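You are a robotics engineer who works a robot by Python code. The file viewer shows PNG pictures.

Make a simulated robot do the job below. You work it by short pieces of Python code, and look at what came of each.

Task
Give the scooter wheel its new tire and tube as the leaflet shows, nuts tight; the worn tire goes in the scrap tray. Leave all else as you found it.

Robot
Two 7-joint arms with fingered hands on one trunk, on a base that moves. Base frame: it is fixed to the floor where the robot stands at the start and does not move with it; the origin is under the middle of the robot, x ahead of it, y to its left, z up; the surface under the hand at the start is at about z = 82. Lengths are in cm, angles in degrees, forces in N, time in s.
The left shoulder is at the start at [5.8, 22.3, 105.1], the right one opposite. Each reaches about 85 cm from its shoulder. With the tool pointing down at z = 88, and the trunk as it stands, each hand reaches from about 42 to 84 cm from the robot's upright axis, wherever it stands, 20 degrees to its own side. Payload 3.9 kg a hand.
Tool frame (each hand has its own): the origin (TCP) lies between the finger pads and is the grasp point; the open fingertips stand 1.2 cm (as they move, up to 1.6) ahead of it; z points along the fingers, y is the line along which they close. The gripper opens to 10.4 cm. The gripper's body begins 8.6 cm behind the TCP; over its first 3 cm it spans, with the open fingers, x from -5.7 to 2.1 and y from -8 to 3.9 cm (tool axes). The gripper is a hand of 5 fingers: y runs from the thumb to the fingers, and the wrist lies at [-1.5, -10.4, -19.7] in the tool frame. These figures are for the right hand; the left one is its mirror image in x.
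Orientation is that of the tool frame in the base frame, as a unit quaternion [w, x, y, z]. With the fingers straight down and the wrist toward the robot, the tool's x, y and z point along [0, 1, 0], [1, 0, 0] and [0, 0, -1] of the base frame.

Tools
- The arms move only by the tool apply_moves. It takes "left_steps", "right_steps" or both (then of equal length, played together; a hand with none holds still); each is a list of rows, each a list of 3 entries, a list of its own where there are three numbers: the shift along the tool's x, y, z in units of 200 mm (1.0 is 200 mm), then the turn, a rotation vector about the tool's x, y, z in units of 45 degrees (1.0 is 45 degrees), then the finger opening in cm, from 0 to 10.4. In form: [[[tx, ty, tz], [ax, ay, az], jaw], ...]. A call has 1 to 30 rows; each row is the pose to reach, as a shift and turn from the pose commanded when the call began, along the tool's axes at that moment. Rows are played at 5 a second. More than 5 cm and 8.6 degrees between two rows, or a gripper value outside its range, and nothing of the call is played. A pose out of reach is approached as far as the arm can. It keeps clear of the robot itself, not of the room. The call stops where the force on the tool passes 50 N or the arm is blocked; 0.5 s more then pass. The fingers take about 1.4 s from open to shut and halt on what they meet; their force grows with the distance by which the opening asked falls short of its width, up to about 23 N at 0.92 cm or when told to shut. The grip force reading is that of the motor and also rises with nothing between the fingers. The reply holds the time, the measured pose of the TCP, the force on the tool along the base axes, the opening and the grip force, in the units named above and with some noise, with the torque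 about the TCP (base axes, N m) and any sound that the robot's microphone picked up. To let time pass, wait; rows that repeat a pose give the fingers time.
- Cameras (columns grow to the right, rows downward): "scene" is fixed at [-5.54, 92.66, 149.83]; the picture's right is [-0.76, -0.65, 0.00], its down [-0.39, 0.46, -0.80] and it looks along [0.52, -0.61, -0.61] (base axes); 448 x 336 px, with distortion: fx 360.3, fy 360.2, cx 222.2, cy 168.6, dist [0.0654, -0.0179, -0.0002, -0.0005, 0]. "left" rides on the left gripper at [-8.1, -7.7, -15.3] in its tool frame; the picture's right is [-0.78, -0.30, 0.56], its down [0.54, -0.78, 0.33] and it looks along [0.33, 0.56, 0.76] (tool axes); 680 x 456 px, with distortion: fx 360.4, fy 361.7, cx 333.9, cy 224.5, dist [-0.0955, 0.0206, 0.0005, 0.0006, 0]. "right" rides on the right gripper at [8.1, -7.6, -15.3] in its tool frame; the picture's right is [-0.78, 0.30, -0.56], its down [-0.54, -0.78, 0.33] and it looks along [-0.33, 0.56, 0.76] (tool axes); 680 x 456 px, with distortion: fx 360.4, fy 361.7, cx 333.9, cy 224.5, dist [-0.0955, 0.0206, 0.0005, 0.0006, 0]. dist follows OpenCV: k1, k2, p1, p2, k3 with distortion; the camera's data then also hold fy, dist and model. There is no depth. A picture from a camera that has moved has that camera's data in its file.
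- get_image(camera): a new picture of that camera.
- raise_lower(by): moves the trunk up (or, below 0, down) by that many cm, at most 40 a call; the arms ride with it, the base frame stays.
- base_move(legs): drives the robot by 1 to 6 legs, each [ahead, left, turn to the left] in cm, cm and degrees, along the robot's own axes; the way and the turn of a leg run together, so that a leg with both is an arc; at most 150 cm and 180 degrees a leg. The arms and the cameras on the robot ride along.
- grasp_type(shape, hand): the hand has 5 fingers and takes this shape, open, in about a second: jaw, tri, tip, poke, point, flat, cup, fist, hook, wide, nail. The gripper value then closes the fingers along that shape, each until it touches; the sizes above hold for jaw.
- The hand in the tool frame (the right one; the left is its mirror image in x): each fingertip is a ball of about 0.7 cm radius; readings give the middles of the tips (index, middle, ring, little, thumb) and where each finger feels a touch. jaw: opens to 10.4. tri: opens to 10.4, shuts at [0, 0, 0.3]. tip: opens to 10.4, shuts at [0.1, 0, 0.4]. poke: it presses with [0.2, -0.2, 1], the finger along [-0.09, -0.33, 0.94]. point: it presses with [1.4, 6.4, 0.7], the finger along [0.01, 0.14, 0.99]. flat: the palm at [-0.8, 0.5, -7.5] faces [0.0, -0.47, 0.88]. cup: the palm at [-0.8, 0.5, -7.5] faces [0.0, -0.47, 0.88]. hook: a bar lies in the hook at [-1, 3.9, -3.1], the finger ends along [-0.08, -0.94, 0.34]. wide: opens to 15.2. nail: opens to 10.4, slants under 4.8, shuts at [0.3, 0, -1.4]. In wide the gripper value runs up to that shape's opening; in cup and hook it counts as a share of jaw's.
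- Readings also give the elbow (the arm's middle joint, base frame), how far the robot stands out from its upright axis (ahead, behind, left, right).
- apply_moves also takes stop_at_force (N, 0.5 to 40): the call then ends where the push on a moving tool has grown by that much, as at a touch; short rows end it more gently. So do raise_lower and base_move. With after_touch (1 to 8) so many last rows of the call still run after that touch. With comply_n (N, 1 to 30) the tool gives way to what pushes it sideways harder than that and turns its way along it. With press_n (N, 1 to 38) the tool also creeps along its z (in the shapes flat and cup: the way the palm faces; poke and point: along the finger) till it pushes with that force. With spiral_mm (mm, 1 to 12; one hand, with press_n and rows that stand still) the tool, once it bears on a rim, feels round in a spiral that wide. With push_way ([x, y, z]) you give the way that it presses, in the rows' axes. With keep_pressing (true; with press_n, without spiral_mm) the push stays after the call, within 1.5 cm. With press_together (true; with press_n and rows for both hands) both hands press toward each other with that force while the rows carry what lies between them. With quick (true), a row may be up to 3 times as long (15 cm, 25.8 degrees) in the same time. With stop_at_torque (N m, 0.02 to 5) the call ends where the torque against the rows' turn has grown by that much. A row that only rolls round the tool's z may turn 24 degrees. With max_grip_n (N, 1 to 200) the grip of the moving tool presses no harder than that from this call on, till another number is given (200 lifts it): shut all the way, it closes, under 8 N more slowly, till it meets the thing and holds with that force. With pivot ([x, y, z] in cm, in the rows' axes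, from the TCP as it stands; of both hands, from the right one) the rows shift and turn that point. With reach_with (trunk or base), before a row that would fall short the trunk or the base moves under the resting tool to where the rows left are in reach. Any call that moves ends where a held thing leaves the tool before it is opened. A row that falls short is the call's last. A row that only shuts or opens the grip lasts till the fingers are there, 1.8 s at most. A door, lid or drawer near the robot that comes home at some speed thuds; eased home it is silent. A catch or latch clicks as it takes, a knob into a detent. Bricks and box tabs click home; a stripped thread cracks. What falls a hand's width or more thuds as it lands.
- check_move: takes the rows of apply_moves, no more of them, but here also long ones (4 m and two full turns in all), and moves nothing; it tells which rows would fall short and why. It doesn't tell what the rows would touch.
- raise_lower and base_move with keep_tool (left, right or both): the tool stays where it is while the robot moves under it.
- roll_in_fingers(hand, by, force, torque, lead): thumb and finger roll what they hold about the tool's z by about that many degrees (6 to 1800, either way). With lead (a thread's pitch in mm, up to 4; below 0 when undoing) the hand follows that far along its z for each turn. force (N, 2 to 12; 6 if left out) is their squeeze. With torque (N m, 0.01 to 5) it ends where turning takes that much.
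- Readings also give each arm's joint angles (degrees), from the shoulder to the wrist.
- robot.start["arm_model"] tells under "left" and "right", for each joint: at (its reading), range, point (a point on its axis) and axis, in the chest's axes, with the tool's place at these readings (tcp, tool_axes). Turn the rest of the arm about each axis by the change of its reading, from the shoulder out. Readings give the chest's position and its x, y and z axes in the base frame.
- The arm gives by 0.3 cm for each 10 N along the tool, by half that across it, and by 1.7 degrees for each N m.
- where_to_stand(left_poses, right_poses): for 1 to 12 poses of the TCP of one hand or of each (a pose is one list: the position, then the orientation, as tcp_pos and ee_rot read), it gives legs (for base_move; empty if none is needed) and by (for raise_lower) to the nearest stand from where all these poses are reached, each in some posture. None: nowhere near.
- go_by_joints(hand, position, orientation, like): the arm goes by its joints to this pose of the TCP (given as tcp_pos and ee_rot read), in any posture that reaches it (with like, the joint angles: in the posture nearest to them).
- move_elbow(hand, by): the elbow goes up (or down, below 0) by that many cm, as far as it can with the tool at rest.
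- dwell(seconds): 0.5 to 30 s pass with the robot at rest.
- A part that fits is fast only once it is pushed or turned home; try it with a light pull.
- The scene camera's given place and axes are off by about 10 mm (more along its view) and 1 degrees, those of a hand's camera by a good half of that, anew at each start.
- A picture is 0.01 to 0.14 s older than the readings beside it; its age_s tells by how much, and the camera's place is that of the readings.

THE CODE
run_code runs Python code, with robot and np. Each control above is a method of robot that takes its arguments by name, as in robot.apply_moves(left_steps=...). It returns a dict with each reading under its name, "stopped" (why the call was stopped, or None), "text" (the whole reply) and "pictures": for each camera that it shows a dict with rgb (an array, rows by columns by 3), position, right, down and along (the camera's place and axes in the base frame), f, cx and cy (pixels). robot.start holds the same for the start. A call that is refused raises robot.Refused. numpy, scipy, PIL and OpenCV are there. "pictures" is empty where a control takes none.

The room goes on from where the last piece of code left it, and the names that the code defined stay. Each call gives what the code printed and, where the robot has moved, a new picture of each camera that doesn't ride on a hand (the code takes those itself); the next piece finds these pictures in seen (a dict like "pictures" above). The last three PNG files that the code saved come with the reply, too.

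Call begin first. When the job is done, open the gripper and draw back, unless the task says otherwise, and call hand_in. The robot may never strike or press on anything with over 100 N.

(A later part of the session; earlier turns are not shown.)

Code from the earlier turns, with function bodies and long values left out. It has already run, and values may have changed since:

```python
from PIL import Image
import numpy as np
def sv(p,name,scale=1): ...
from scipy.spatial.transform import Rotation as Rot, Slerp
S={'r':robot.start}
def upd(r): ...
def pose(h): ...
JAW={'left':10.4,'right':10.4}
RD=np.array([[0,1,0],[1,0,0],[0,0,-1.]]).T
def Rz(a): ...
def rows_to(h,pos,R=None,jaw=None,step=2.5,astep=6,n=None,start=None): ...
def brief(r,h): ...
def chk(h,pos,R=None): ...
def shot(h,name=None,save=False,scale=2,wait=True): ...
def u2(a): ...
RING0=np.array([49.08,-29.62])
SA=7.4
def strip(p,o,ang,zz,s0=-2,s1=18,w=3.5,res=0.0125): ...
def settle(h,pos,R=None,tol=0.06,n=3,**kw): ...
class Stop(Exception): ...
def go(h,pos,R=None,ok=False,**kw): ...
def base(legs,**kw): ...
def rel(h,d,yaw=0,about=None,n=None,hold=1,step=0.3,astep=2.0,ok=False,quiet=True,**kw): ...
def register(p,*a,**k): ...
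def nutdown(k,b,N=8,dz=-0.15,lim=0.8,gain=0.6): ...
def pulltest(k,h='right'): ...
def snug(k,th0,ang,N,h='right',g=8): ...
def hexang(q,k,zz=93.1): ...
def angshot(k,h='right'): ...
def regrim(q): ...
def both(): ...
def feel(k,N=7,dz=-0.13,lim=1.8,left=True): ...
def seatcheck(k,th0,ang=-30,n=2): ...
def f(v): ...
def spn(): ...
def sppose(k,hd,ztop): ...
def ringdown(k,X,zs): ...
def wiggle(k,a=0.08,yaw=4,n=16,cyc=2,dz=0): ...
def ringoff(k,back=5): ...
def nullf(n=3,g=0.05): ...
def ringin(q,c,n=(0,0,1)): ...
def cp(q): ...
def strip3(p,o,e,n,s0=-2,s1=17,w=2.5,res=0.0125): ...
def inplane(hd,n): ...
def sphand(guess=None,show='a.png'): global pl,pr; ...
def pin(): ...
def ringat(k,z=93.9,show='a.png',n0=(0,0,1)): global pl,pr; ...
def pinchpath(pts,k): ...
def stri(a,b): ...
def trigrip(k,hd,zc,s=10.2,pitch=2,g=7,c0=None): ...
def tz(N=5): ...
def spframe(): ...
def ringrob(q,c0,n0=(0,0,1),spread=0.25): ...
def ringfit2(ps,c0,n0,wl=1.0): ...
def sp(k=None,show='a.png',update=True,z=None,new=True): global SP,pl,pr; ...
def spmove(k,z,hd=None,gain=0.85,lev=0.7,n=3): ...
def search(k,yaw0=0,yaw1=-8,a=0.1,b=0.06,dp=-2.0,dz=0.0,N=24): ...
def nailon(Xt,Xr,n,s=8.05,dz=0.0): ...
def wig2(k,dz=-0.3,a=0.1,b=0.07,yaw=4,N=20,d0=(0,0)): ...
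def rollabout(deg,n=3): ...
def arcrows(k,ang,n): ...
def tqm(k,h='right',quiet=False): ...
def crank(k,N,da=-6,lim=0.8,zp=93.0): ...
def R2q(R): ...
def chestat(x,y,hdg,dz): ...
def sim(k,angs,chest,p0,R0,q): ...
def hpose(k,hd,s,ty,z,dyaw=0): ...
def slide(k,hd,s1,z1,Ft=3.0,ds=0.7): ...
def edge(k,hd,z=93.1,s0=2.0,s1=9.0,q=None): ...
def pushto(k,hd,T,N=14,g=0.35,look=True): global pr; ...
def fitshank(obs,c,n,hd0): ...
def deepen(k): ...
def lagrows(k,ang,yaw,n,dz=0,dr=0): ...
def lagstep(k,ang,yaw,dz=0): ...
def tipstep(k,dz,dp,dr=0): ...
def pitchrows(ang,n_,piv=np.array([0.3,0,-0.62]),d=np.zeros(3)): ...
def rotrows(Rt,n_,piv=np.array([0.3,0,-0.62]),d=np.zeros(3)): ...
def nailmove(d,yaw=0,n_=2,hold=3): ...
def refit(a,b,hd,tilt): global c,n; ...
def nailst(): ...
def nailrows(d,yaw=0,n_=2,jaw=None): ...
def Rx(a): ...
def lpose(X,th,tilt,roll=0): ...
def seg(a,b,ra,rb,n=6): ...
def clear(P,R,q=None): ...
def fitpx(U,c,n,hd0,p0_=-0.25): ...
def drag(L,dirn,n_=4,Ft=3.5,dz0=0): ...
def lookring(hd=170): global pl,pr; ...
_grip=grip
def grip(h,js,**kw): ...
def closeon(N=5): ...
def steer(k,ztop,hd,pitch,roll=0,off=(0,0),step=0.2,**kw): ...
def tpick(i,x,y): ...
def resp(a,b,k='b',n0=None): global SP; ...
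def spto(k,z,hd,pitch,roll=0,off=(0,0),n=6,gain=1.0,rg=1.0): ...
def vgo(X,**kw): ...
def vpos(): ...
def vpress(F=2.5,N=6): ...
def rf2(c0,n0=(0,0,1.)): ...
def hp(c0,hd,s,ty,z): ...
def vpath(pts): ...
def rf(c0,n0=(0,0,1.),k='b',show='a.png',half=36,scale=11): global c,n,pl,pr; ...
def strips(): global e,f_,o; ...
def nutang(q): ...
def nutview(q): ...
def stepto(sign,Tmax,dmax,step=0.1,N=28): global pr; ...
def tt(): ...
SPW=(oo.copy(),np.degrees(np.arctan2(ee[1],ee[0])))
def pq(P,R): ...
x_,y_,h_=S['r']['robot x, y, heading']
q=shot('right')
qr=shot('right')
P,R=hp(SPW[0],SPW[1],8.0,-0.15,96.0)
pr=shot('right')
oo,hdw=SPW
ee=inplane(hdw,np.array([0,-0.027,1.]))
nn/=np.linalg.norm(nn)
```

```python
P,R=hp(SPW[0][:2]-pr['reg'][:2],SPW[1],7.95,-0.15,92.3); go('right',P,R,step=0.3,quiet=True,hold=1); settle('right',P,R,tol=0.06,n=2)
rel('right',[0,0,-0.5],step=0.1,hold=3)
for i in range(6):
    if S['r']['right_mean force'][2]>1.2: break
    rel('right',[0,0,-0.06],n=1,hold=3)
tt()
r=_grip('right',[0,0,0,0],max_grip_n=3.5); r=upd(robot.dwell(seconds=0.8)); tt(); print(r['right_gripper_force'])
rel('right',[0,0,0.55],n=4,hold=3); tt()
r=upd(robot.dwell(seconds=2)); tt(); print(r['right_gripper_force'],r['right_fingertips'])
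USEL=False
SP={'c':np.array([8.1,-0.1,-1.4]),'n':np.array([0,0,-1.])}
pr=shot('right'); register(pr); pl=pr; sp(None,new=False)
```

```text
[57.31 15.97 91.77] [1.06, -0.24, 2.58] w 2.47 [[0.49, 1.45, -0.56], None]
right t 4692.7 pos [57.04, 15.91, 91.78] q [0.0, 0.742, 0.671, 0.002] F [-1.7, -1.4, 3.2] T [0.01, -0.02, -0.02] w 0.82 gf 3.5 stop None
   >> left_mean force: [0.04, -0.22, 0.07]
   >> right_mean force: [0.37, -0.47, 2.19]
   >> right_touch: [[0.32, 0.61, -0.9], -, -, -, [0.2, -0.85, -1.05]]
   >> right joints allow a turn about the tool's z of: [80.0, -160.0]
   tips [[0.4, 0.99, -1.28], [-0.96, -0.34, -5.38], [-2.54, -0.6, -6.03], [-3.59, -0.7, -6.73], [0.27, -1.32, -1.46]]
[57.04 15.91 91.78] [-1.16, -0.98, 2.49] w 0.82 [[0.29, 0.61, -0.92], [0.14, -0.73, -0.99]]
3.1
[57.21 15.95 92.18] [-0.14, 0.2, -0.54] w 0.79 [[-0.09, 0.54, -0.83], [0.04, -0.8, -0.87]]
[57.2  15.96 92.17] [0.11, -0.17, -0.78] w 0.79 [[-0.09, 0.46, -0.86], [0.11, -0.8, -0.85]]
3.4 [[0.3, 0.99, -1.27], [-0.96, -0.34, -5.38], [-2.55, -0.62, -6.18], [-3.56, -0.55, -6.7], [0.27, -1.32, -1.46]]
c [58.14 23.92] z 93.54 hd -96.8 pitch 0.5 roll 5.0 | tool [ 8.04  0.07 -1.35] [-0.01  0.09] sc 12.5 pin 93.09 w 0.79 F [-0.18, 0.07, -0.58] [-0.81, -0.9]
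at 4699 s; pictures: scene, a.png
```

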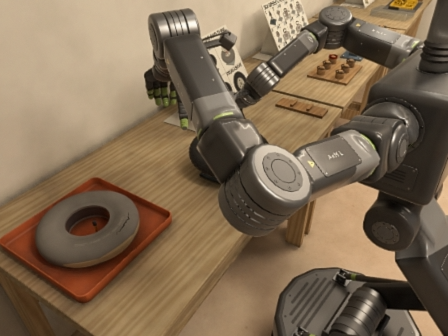

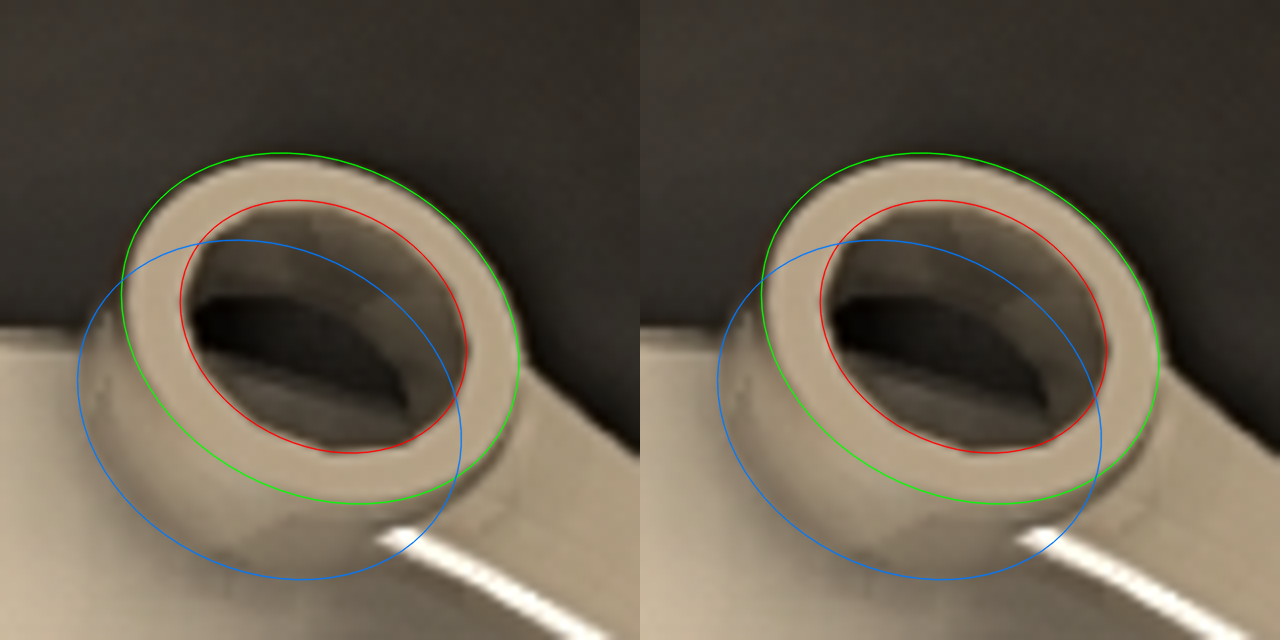

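```python
rel('right',[0,0,0.6],n=4,hold=3); tt()
pr=shot('right',wait=False); register(pr); pl=pr; sp(None,new=False)
rel('right',[0,-1.0,0.4],n=4,hold=1); rel('right',[0,1.0,-0.5],n=3,hold=3); tt()
r=upd(robot.dwell(seconds=2)); tt()
pr=shot('right',wait=False); register(pr); pl=pr; sp(None,new=False)
p0,R0=pose('right')
W=[(p0+[0,-1,0.7],R0),(np.array([57.3,-0.5,93.3]),R0),(np.array([57.0,-3.0,82.6]),Rz(-85+90)@RD)]
rows=[]
for Pw,Rw in W: rows+=rows_to('right',Pw,Rw,n=1)
print(robot.check_move(right_steps=rows)['text'][:300])
```

```text
[57.16 15.88 92.71] [-0.3, -0.21, -0.65] w 0.79 [[-0.05, 0.49, -0.78], [0.16, -0.82, -0.91]]
c [58.19 23.85] z 93.74 hd -97.2 pitch -1.3 roll 6.4 | tool [ 8.04  0.13 -1.01] [0.02 0.11] sc 12.3 pin 93.63 w 0.79 F [-0.3, -0.21, -0.65] [-0.78, -0.91]
[57.13 15.92 92.61] [0.13, -0.16, -1.37] w 0.79 [[-0.07, 0.51, -0.8], [0.09, -0.85, -0.91]]
[57.13 15.92 92.61] [0.02, -0.08, -0.6] w 0.79 [[-0.2, 0.41, -0.8], [0.08, -0.79, -0.86]]
c [58.3  23.82] z 93.44 hd -98.7 pitch -0.7 roll 6.2 | tool [ 8.    0.33 -0.8 ] [0.01 0.11] sc 12.6 pin 93.53 w 0.79 F [0.02, -0.08, -0.6] [-0.8, -0.86]
every row is in reach
right fingertips at the last pose, as now bent (base frame): [[57.9, -2.6, 84.0], [56.7, -3.9, 88.1], [56.6, -5.5, 88.9], [56.7, -6.6, 89.4], [55.5, -2.8, 84.2]]
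at 4713 s; pictures: scene, a.png
```

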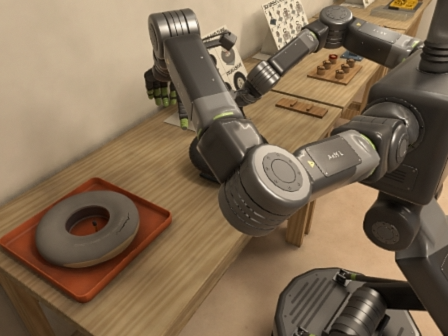

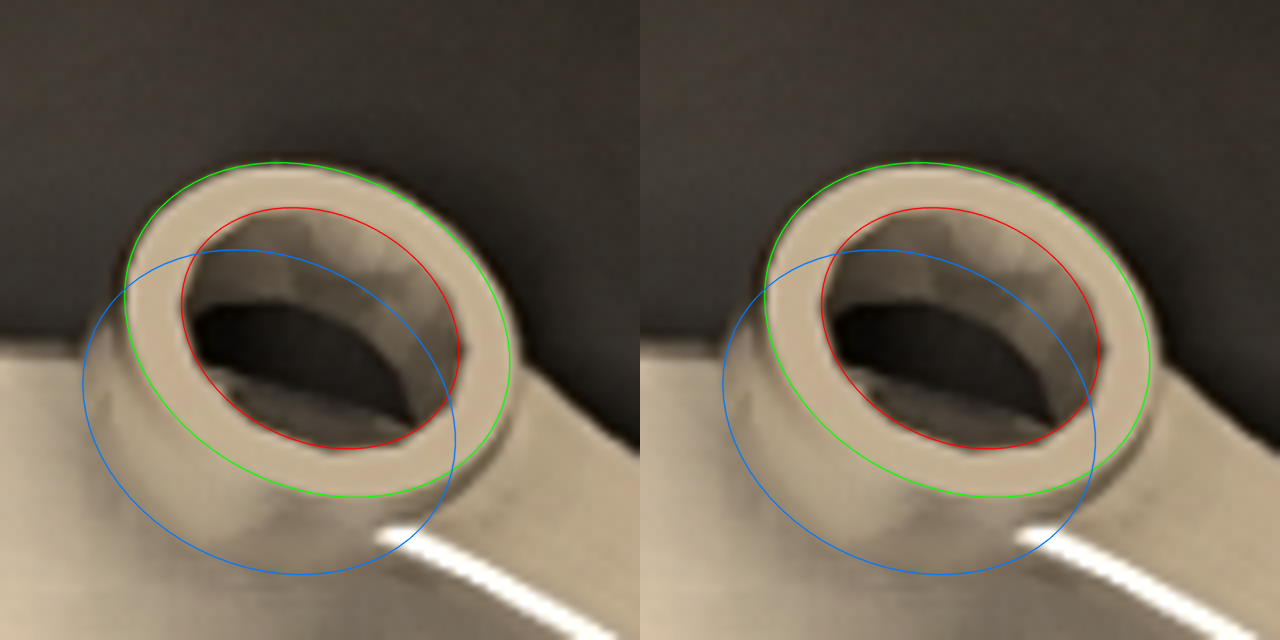

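```python
def carry(W,N):
    """smooth path through waypoints (P,R), N rows"""
    from scipy.spatial.transform import Slerp
    p0,R0=pose('right'); Ps=np.array([p0]+[w[0] for w in W]); Rs=Rot.from_matrix([R0]+[w[1] for w in W])
    seg=np.linalg.norm(np.diff(Ps,axis=0),axis=1)+0.15*np.degrees((Rs[:-1].inv()*Rs[1:]).magnitude()); L=np.r_[0,np.cumsum(seg)]; sl=Slerp(L,Rs)
    u=np.arange(1,N+1)/N; u=0.35*u+0.65*(0.5-0.5*np.cos(np.pi*u)); rows=[]
    for s in np.minimum(u*L[-1],L[-1]):
        Pk=np.array([np.interp(s,L,Ps[:,k]) for k in range(3)]); Rk=sl(s).as_matrix()
        rows.append([list(R0.T@(Pk-p0)/20),list(Rot.from_matrix(R0.T@Rk).as_rotvec(degrees=True)/45),float(JAW['right'])])
    rows+=[rows[-1]]*2
    q=robot.check_move(right_steps=rows)['text']
    if not q.startswith('every row'): print(q[:500]); raise Stop('reach')
    r=upd(robot.apply_moves(right_steps=rows))
    if r['stopped']: brief(r,'right'); raise Stop(r['stopped'])
    tt()
p0,R0=pose('right')
carry([(p0+[0,-0.6,0.6],R0),(np.array([57.3,1.5,93.2]),R0),(np.array([57.2,-0.8,91.5]),R0),(np.array([57.0,-2.5,83.0]),R0)],27)
pr=shot('right',wait=False); sv(pr,'a.png',2)
```

```text
[56.86 -2.64 82.98] [0.06, 0.29, -0.58] w 0.81 [[-0.07, 0.47, -0.78], [0.1, -0.83, -0.89]]
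at 4722 s; pictures: scene, a.png
```

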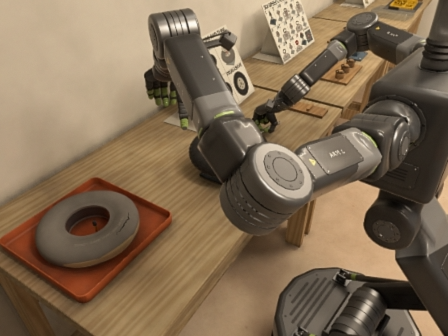

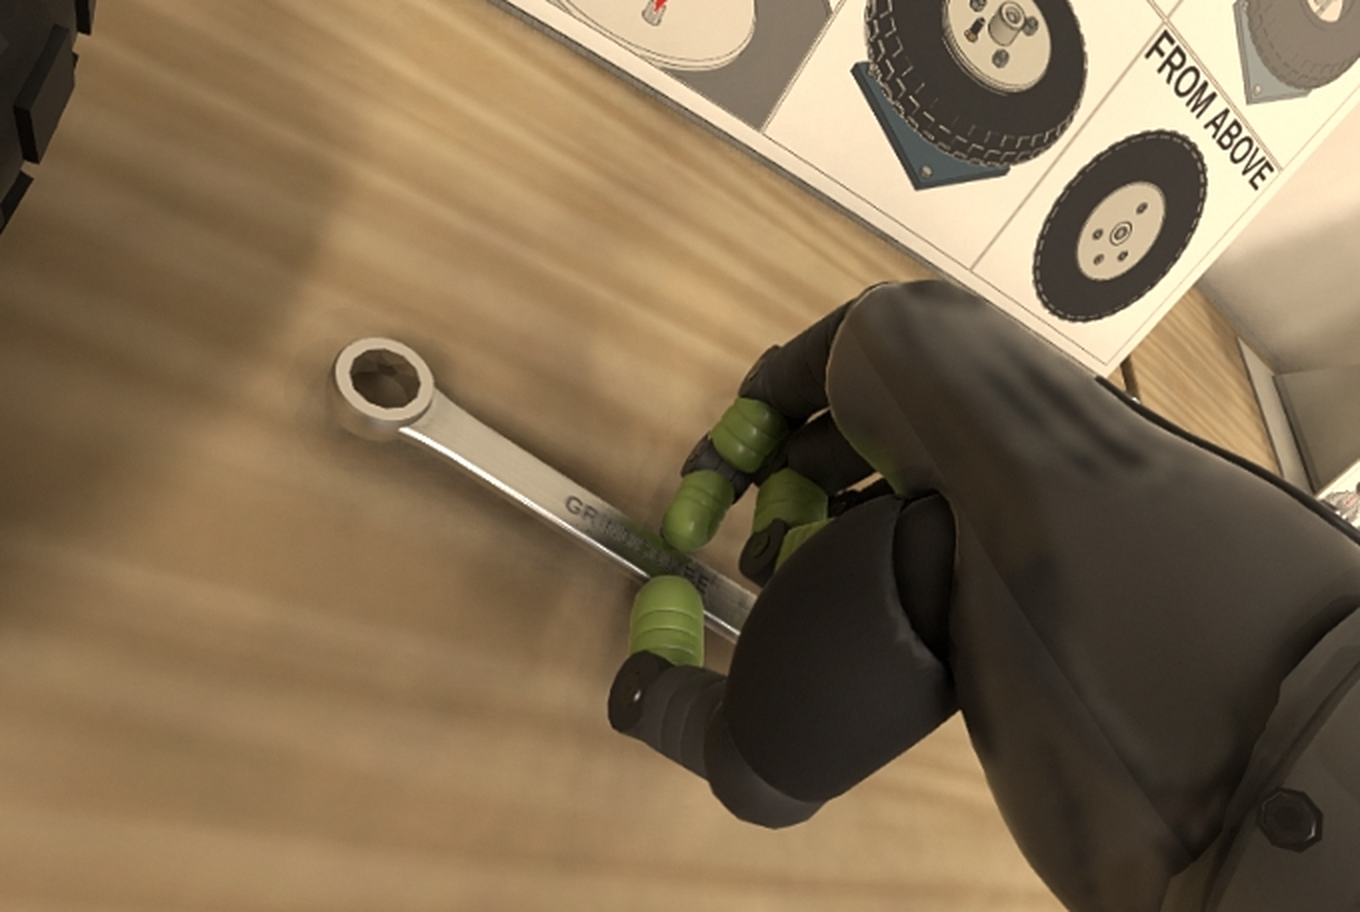

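```python
carry([(np.array([56.5,-8,83.1]),Rz(-55+90)@RD),(np.array([56.5,-17,83.3]),Rz(0+90)@RD)],28)
print(S['r']['right_joint angles'])
pr=shot('right',wait=False); sv(pr,'a.png',2)
```

```text
[ 56.59 -16.76  83.29] [0.07, -0.15, -0.8] w 0.81 [[-0.07, 0.53, -0.84], [0.19, -0.75, -0.96]]
[88.8, 52.5, -102.5, 80.9, 127.4, -59.3, -76.9]
at 4732 s; pictures: scene, a.png
```

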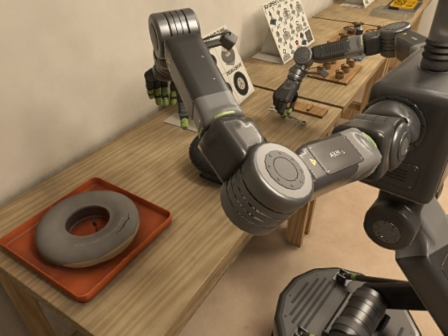

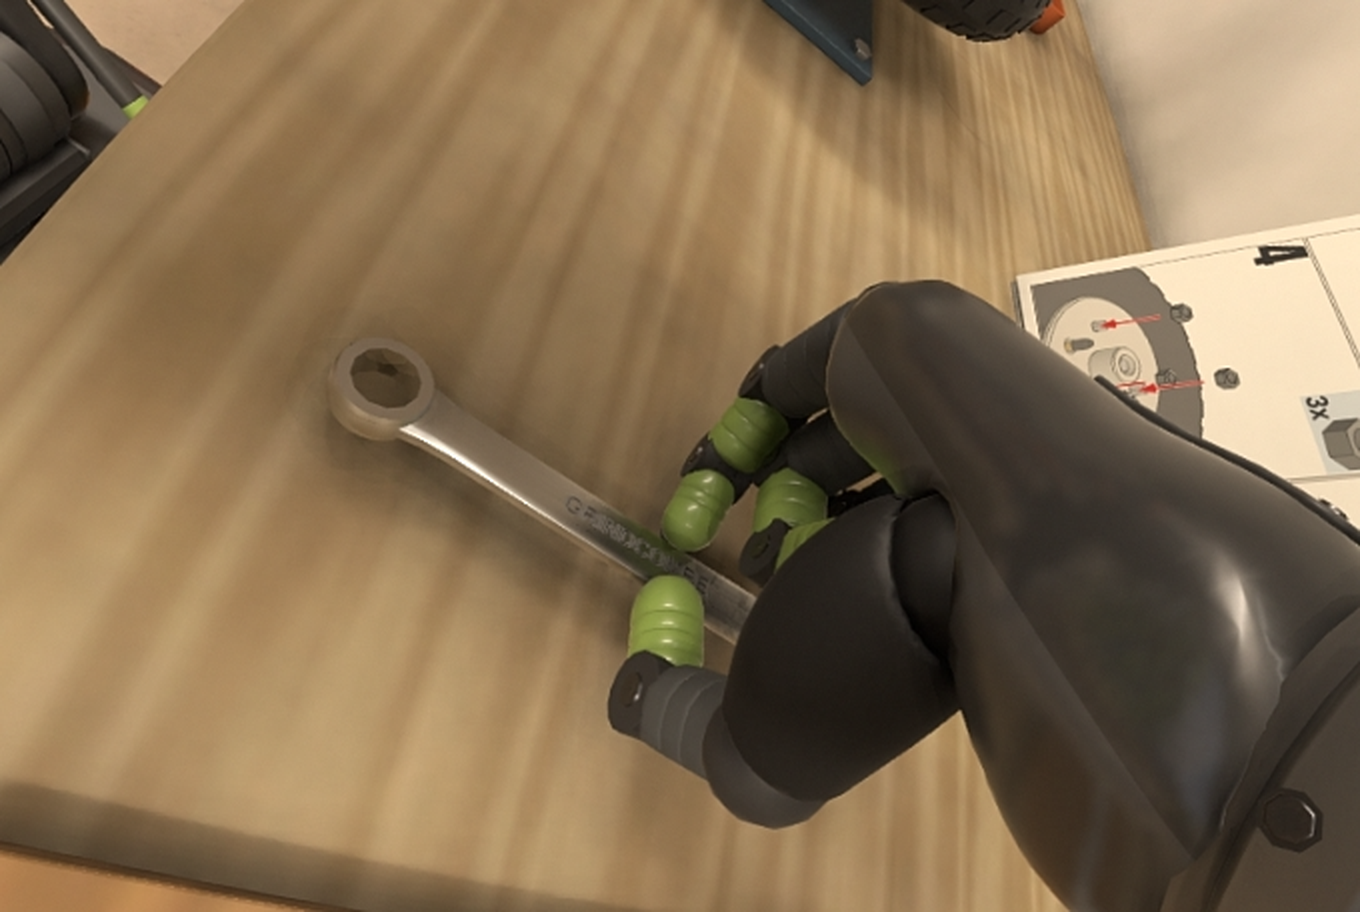

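```python
RT=Rz(9+90)@RD
PT=np.r_[RING0-0.2*u2(SA)-0.1*u2(SA+90),0]-RT@np.array([8.04,0.05,0]); PT[2]=84.7; print(PT)
carry([(np.array([56.6,-20,84.9]),Rz(4+90)@RD),(PT+[0,0,0.2],RT)],20)
settle('right',PT,RT,tol=0.1,n=2); tt(); print(S['r']['right_joint angles'])
pr=shot('right',wait=False); sv(pr,'a.png',2)
Image.fromarray(np.vstack([strip(pr,RING0,SA,zz,s0=-4,s1=19,w=4,res=0.015) for zz in (84.3,85.8)])).save('b.png')
```

```text
[ 56.843 -28.537  84.7  ]
[ 56.88 -28.53  85.04] [0.1, -0.07, -0.73] w 0.81 [[-0.09, 0.54, -0.83], [0.17, -0.81, -0.96]]
[ 56.72 -28.61  84.45] [0.0, 0.1, -0.2] w 0.81 [[-0.1, 0.46, -0.81], [0.11, -0.79, -0.98]]
[88.4, 54.9, -100.4, 62.8, 131.3, -79.4, -99.9]
at 4741 s; pictures: scene, a.png, b.png
```

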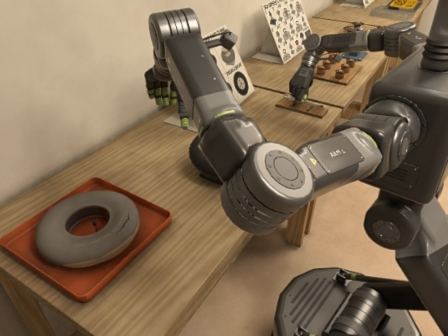

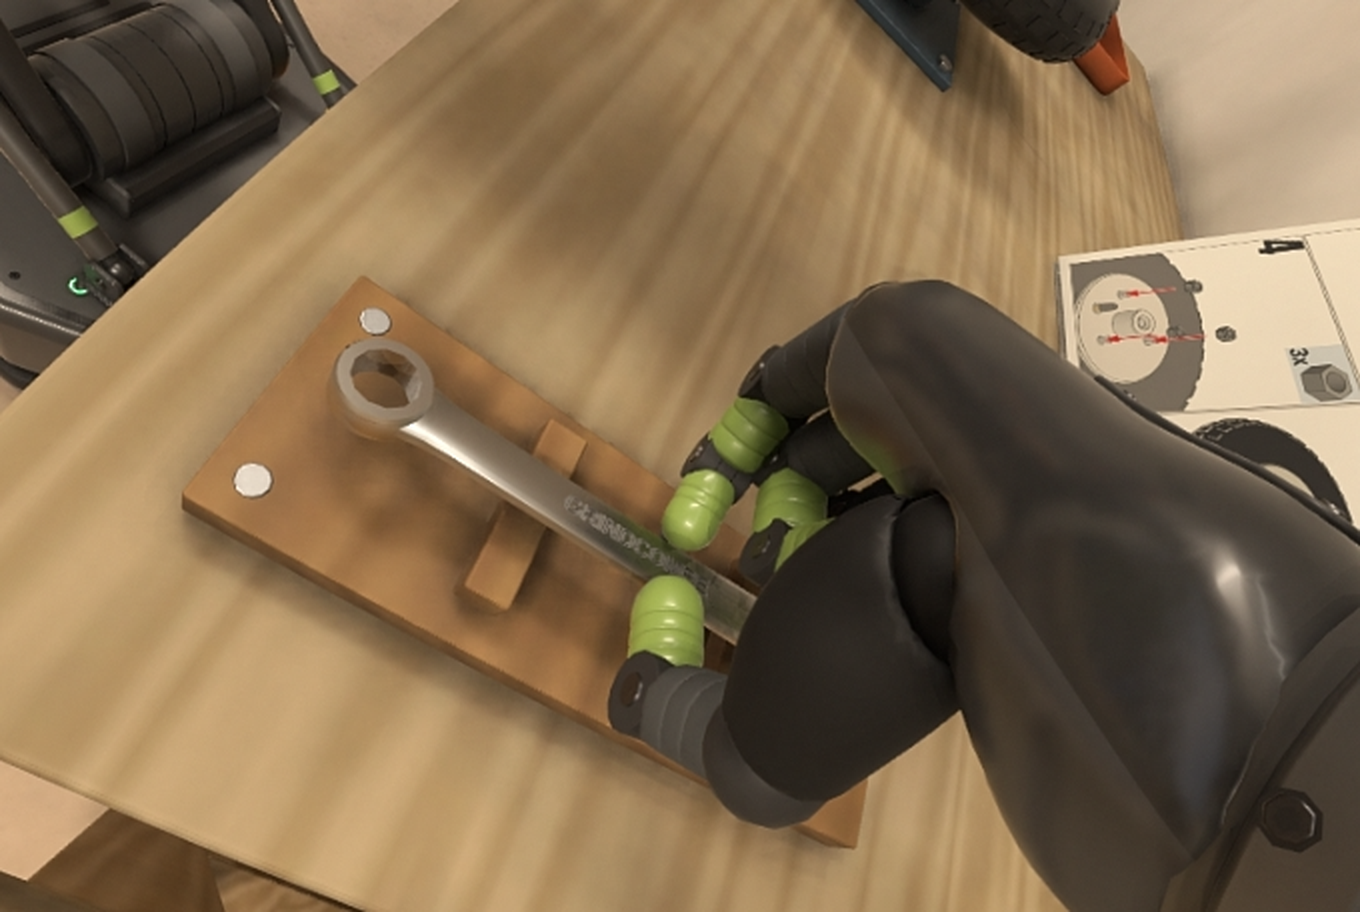

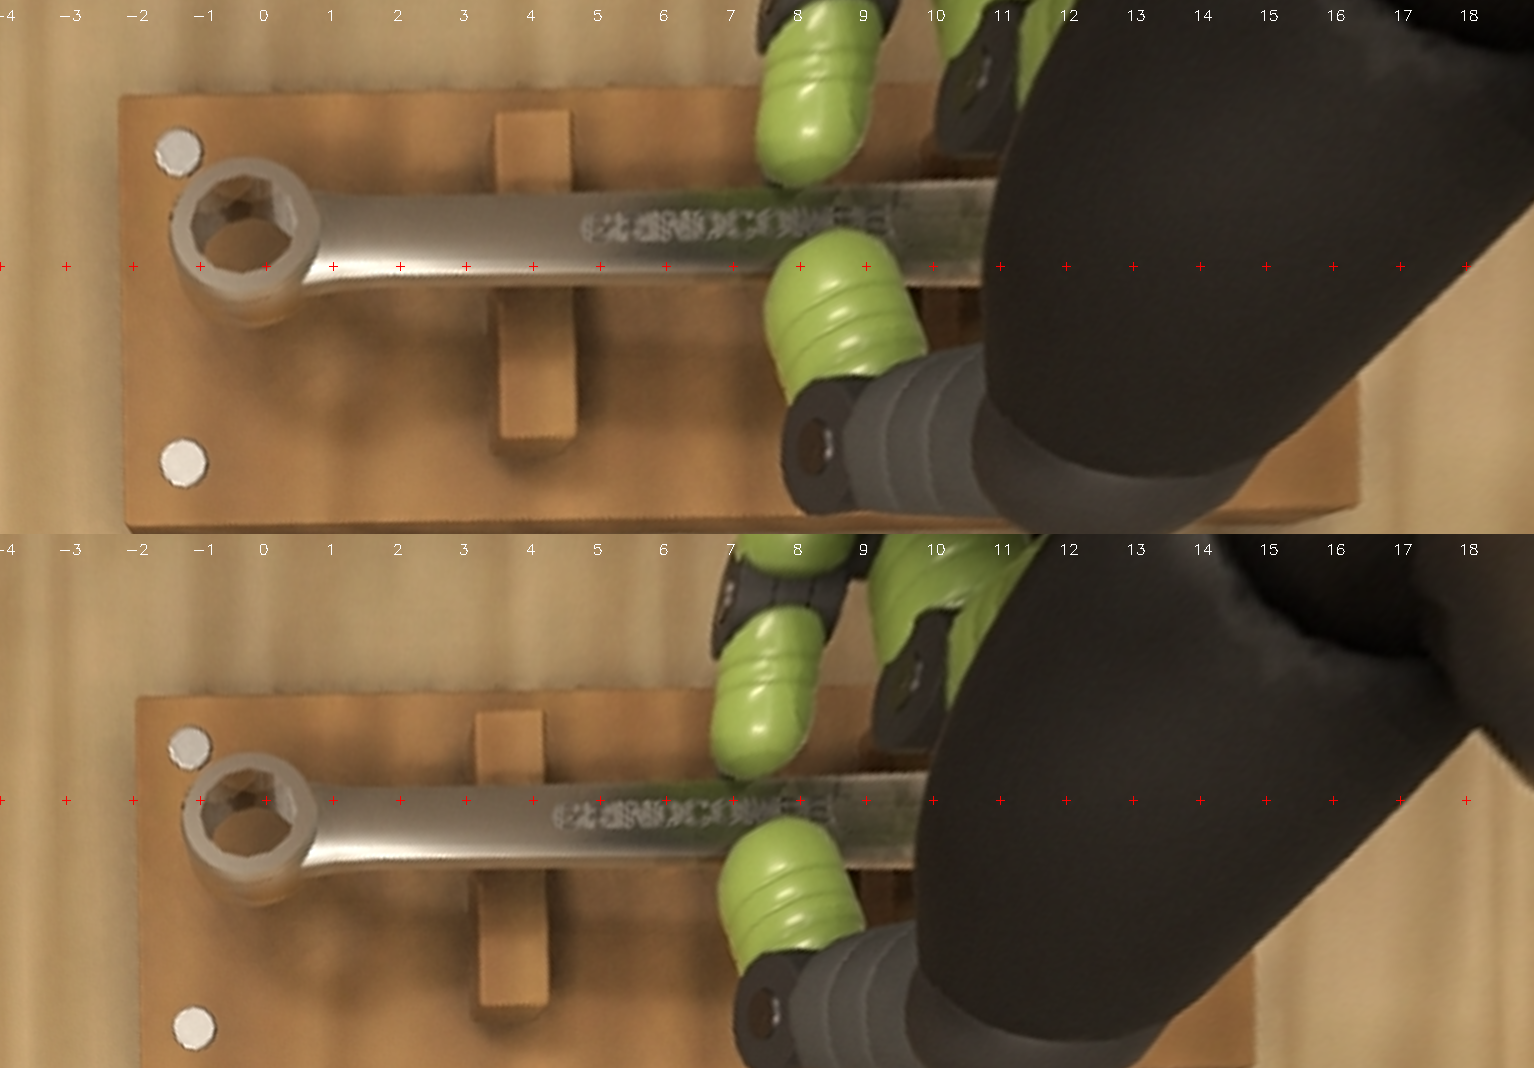

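```python
import inspect
tt()
pr=shot('right')
```

```text
[ 56.72 -28.61  84.45] [0.0, 0.1, -0.2] w 0.81 [[-0.1, 0.46, -0.81], [0.11, -0.79, -0.98]]
at 4745 s; pictures: scene
```

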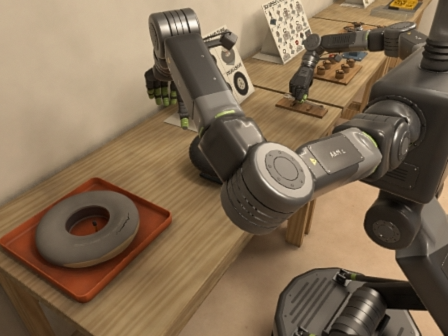

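```python
sv(pr,'r0.png',2)
for dz in [-0.3,-0.25,-0.15]:
    rel('right',[0,0,dz],step=0.1,hold=3); tt()
pr=shot('right'); sv(pr,'r1.png',2)
```

```text
[ 56.77 -28.63  84.24] [-0.14, -0.14, -0.38] w 0.81 [[-0.07, 0.55, -0.83], [0.1, -0.82, -0.91]]
[ 56.79 -28.63  84.33] [0.15, 0.22, -1.19] w 0.81 [[-0.15, 0.5, -0.79], [0.05, -0.81, -0.94]]
[ 56.72 -28.47  83.93] [-0.02, -0.1, -0.88] w 0.81 [[-0.03, 0.54, -0.86], [0.22, -0.8, -0.93]]
at 4753 s; pictures: scene, r0.png, r1.png
```

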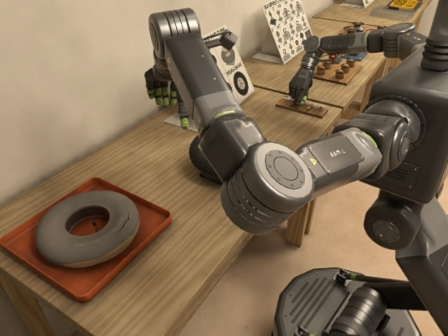

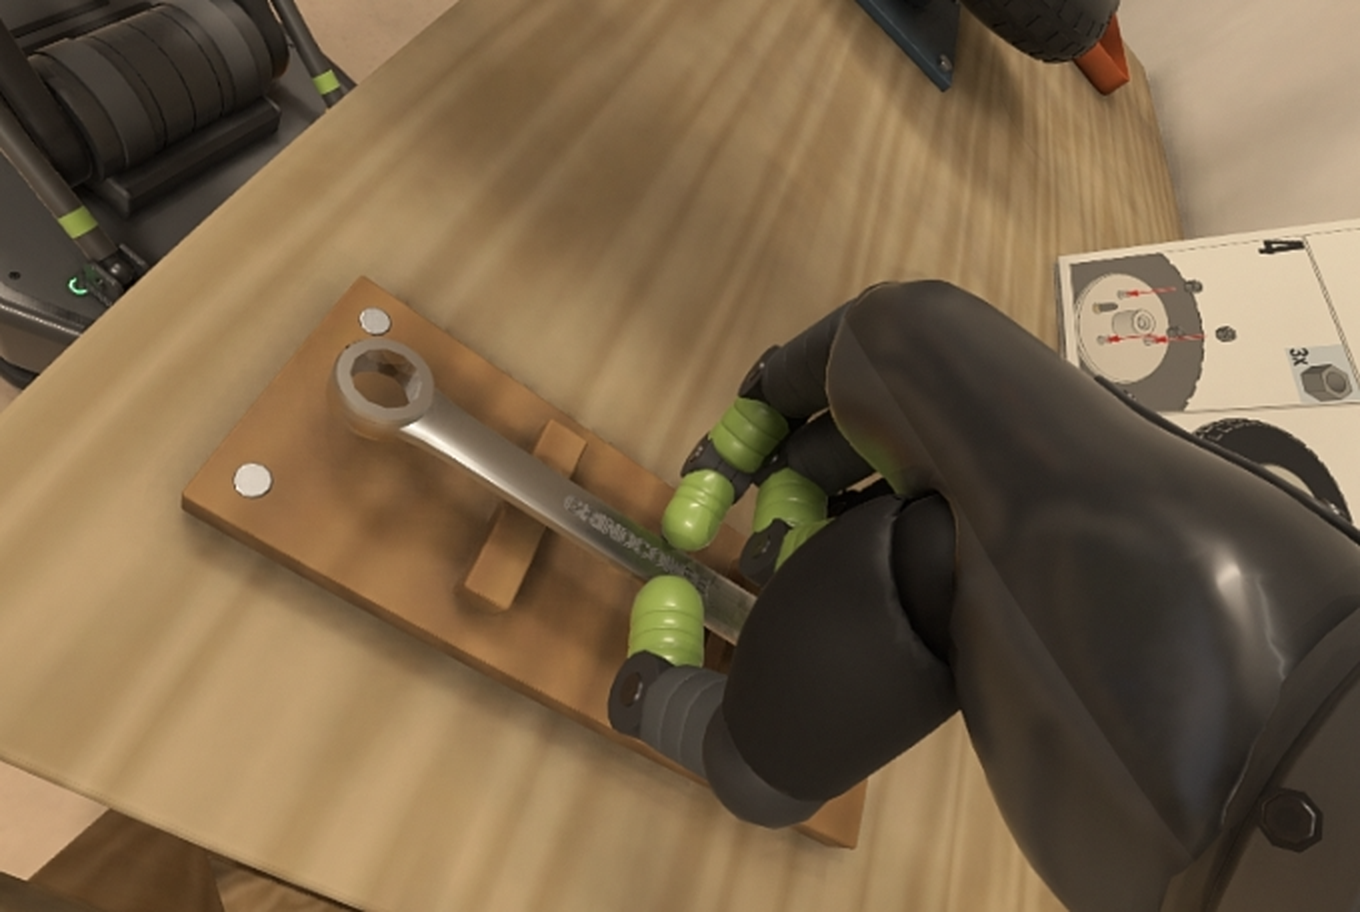

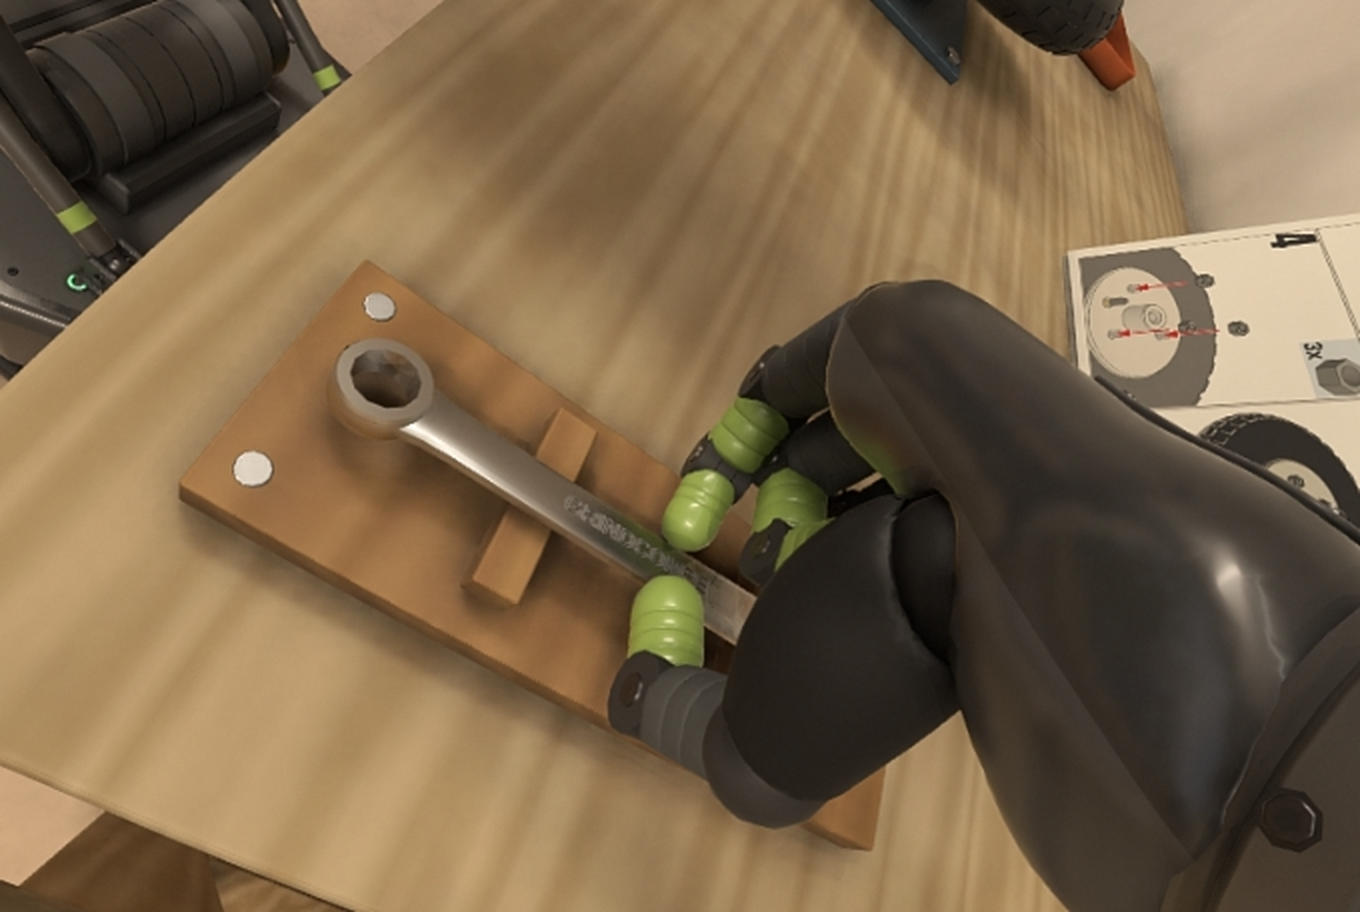

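```python
for dz in [-0.12,-0.12,-0.1]:
    rel('right',[0,0,dz],step=0.06,hold=4); tt()
    r=S['r']; f=r.get('right_mean force',r['right_wrist_force'])
    if f[2]>0.2: break
pr=shot('right'); sv(pr,'r1.png',2); tt()
```

```text
[ 56.66 -28.68  83.91] [0.15, 0.15, -0.56] w 0.81 [[-0.1, 0.56, -0.83], [0.16, -0.77, -0.92]]
[ 56.81 -28.59  83.74] [0.12, 0.13, -0.53] w 0.81 [[0.0, 0.5, -0.74], [0.11, -0.85, -0.92]]
[ 56.76 -28.71  83.64] [0.17, -0.04, -0.04] w 0.81 [[-0.01, 0.54, -0.75], [0.18, -0.77, -1.0]]
[ 56.75 -28.71  83.64] [0.22, 0.2, 0.08] w 0.81 [[0.04, 0.52, -0.76], [0.12, -0.73, -0.83]]
at 4761 s; pictures: scene, r1.png
```

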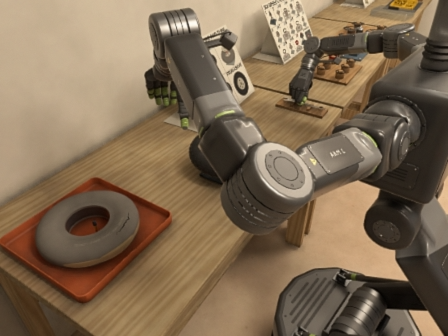

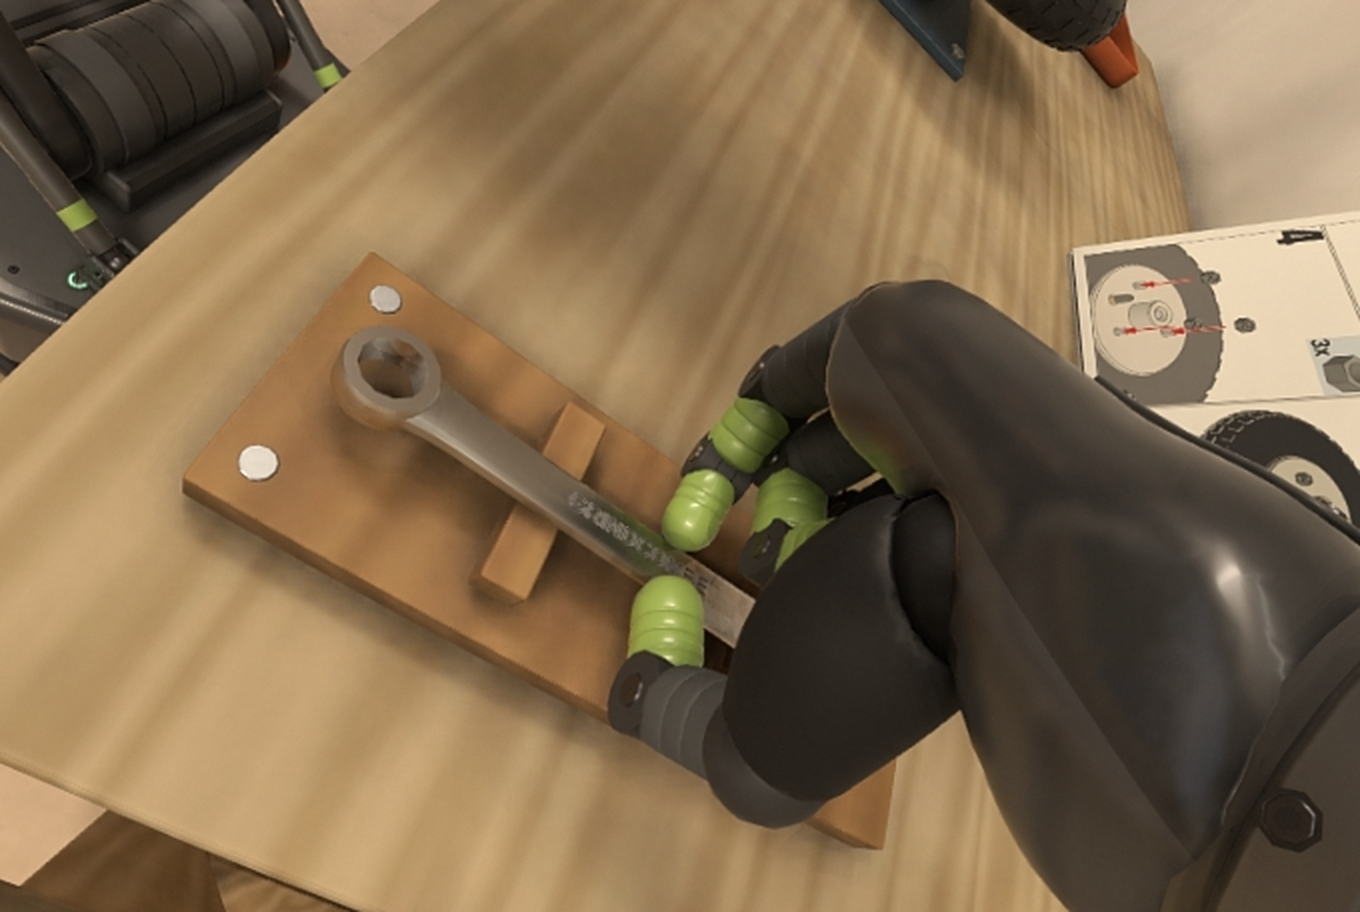

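```python
_grip('right',[0.9,1.3,1.7,2.1,2.4,2.4,2.4])
pr=shot('right'); sv(pr,'r1.png',2); tt()
```

```text
right t 4764.8 pos [56.75, -28.72, 83.64] q [0.0, -0.079, 0.997, -0.004] F [-0.5, 0.2, 0.0] T [-0.02, -0.02, 0.01] w 2.42 gf 0.0 stop None
   >> left_mean force: [0.1, -0.02, 0.02]
   >> right_mean force: [0.0, 0.11, 0.01]
   >> right joints allow a turn about the tool's z of: [70.0, -90.0]
   tips [[0.26, 1.87, -1.38], [-0.92, -0.4, -4.68], [-2.53, -0.7, -5.48], [-3.54, -0.8, -6.18], [0.24, -1.92, -1.46]]
[ 56.75 -28.72  83.64] [0.06, -0.41, 0.29] w 2.42 None
at 4766 s; pictures: scene, r1.png
```

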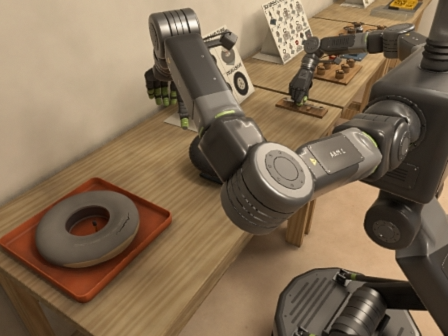

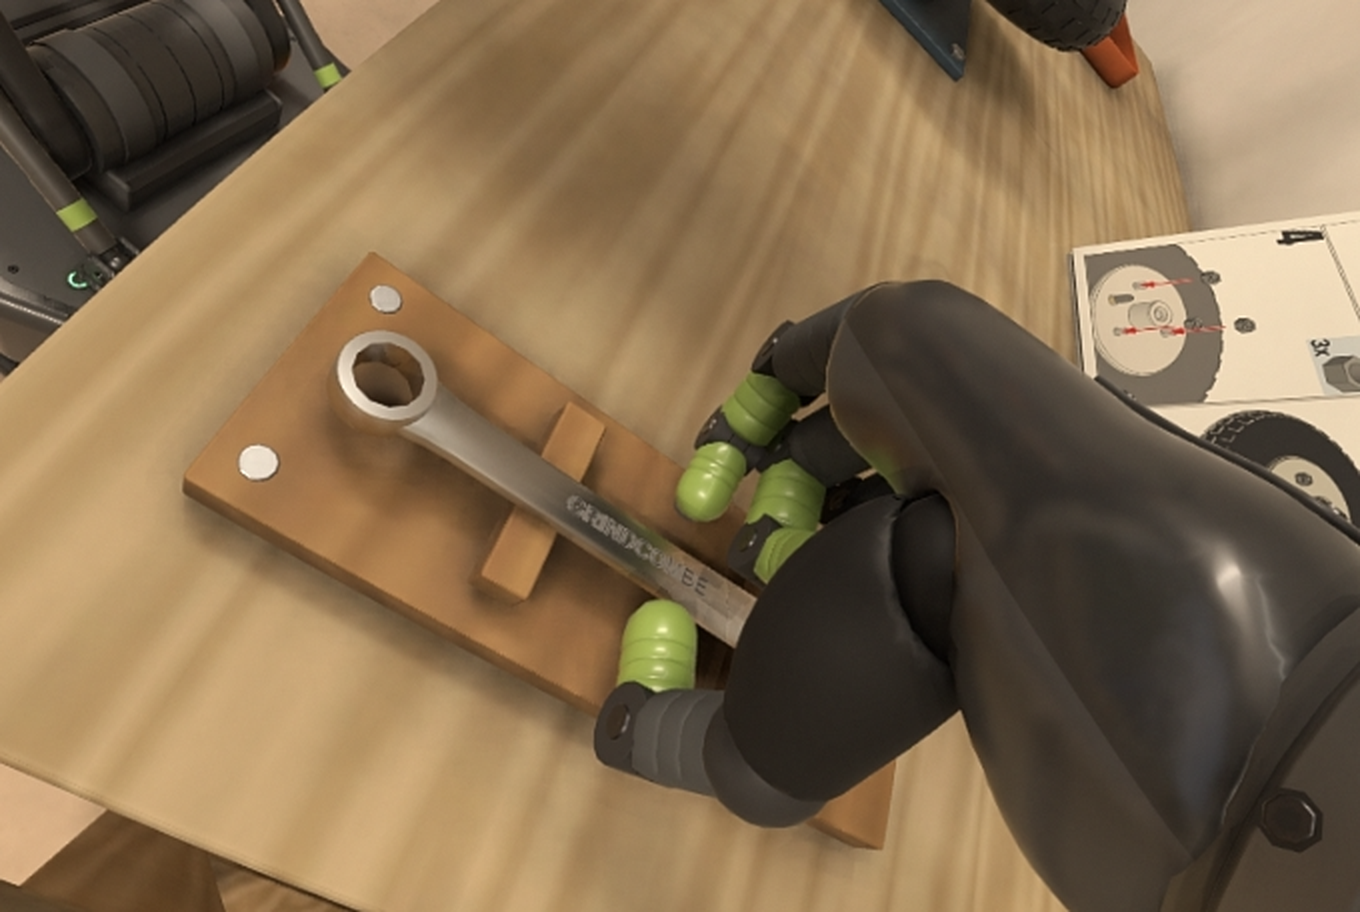

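```python
_grip('right',[2.8,3.0,3.0])
rel('right',[0,0,3],step=0.3,hold=1); tt()
rel('right',[0,0,7],step=0.8,hold=2); tt()
pr=shot('right'); sv(pr,'r1.png',2)
im=strip(pr,RING0,SA,84.7,s0=-4,s1=19,w=4,res=0.02)
from PIL import Image
Image.fromarray(im).save('strip.png')
```

```text
right t 4769.1 pos [56.75, -28.72, 83.64] q [0.0, -0.079, 0.997, -0.004] F [-0.2, 0.3, 0.8] T [0.02, 0.0, 0.01] w 3.07 gf 0.0 stop None
   >> left_mean force: [-0.22, -0.11, -0.15]
   >> right_mean force: [0.16, 0.19, -0.07]
   >> right joints allow a turn about the tool's z of: [70.0, -90.0]
   tips [[0.11, 2.16, -1.38], [-0.92, -0.4, -4.68], [-2.53, -0.7, -5.48], [-3.54, -0.8, -6.18], [0.17, -2.32, -1.56]]
[ 56.8  -28.65  86.65] [0.7, 0.3, 0.5] w 3.07 None
[ 56.75 -28.63  93.63] [-0.26, -0.27, 0.04] w 3.07 None
at 4777 s; pictures: scene, r1.png, strip.png
```

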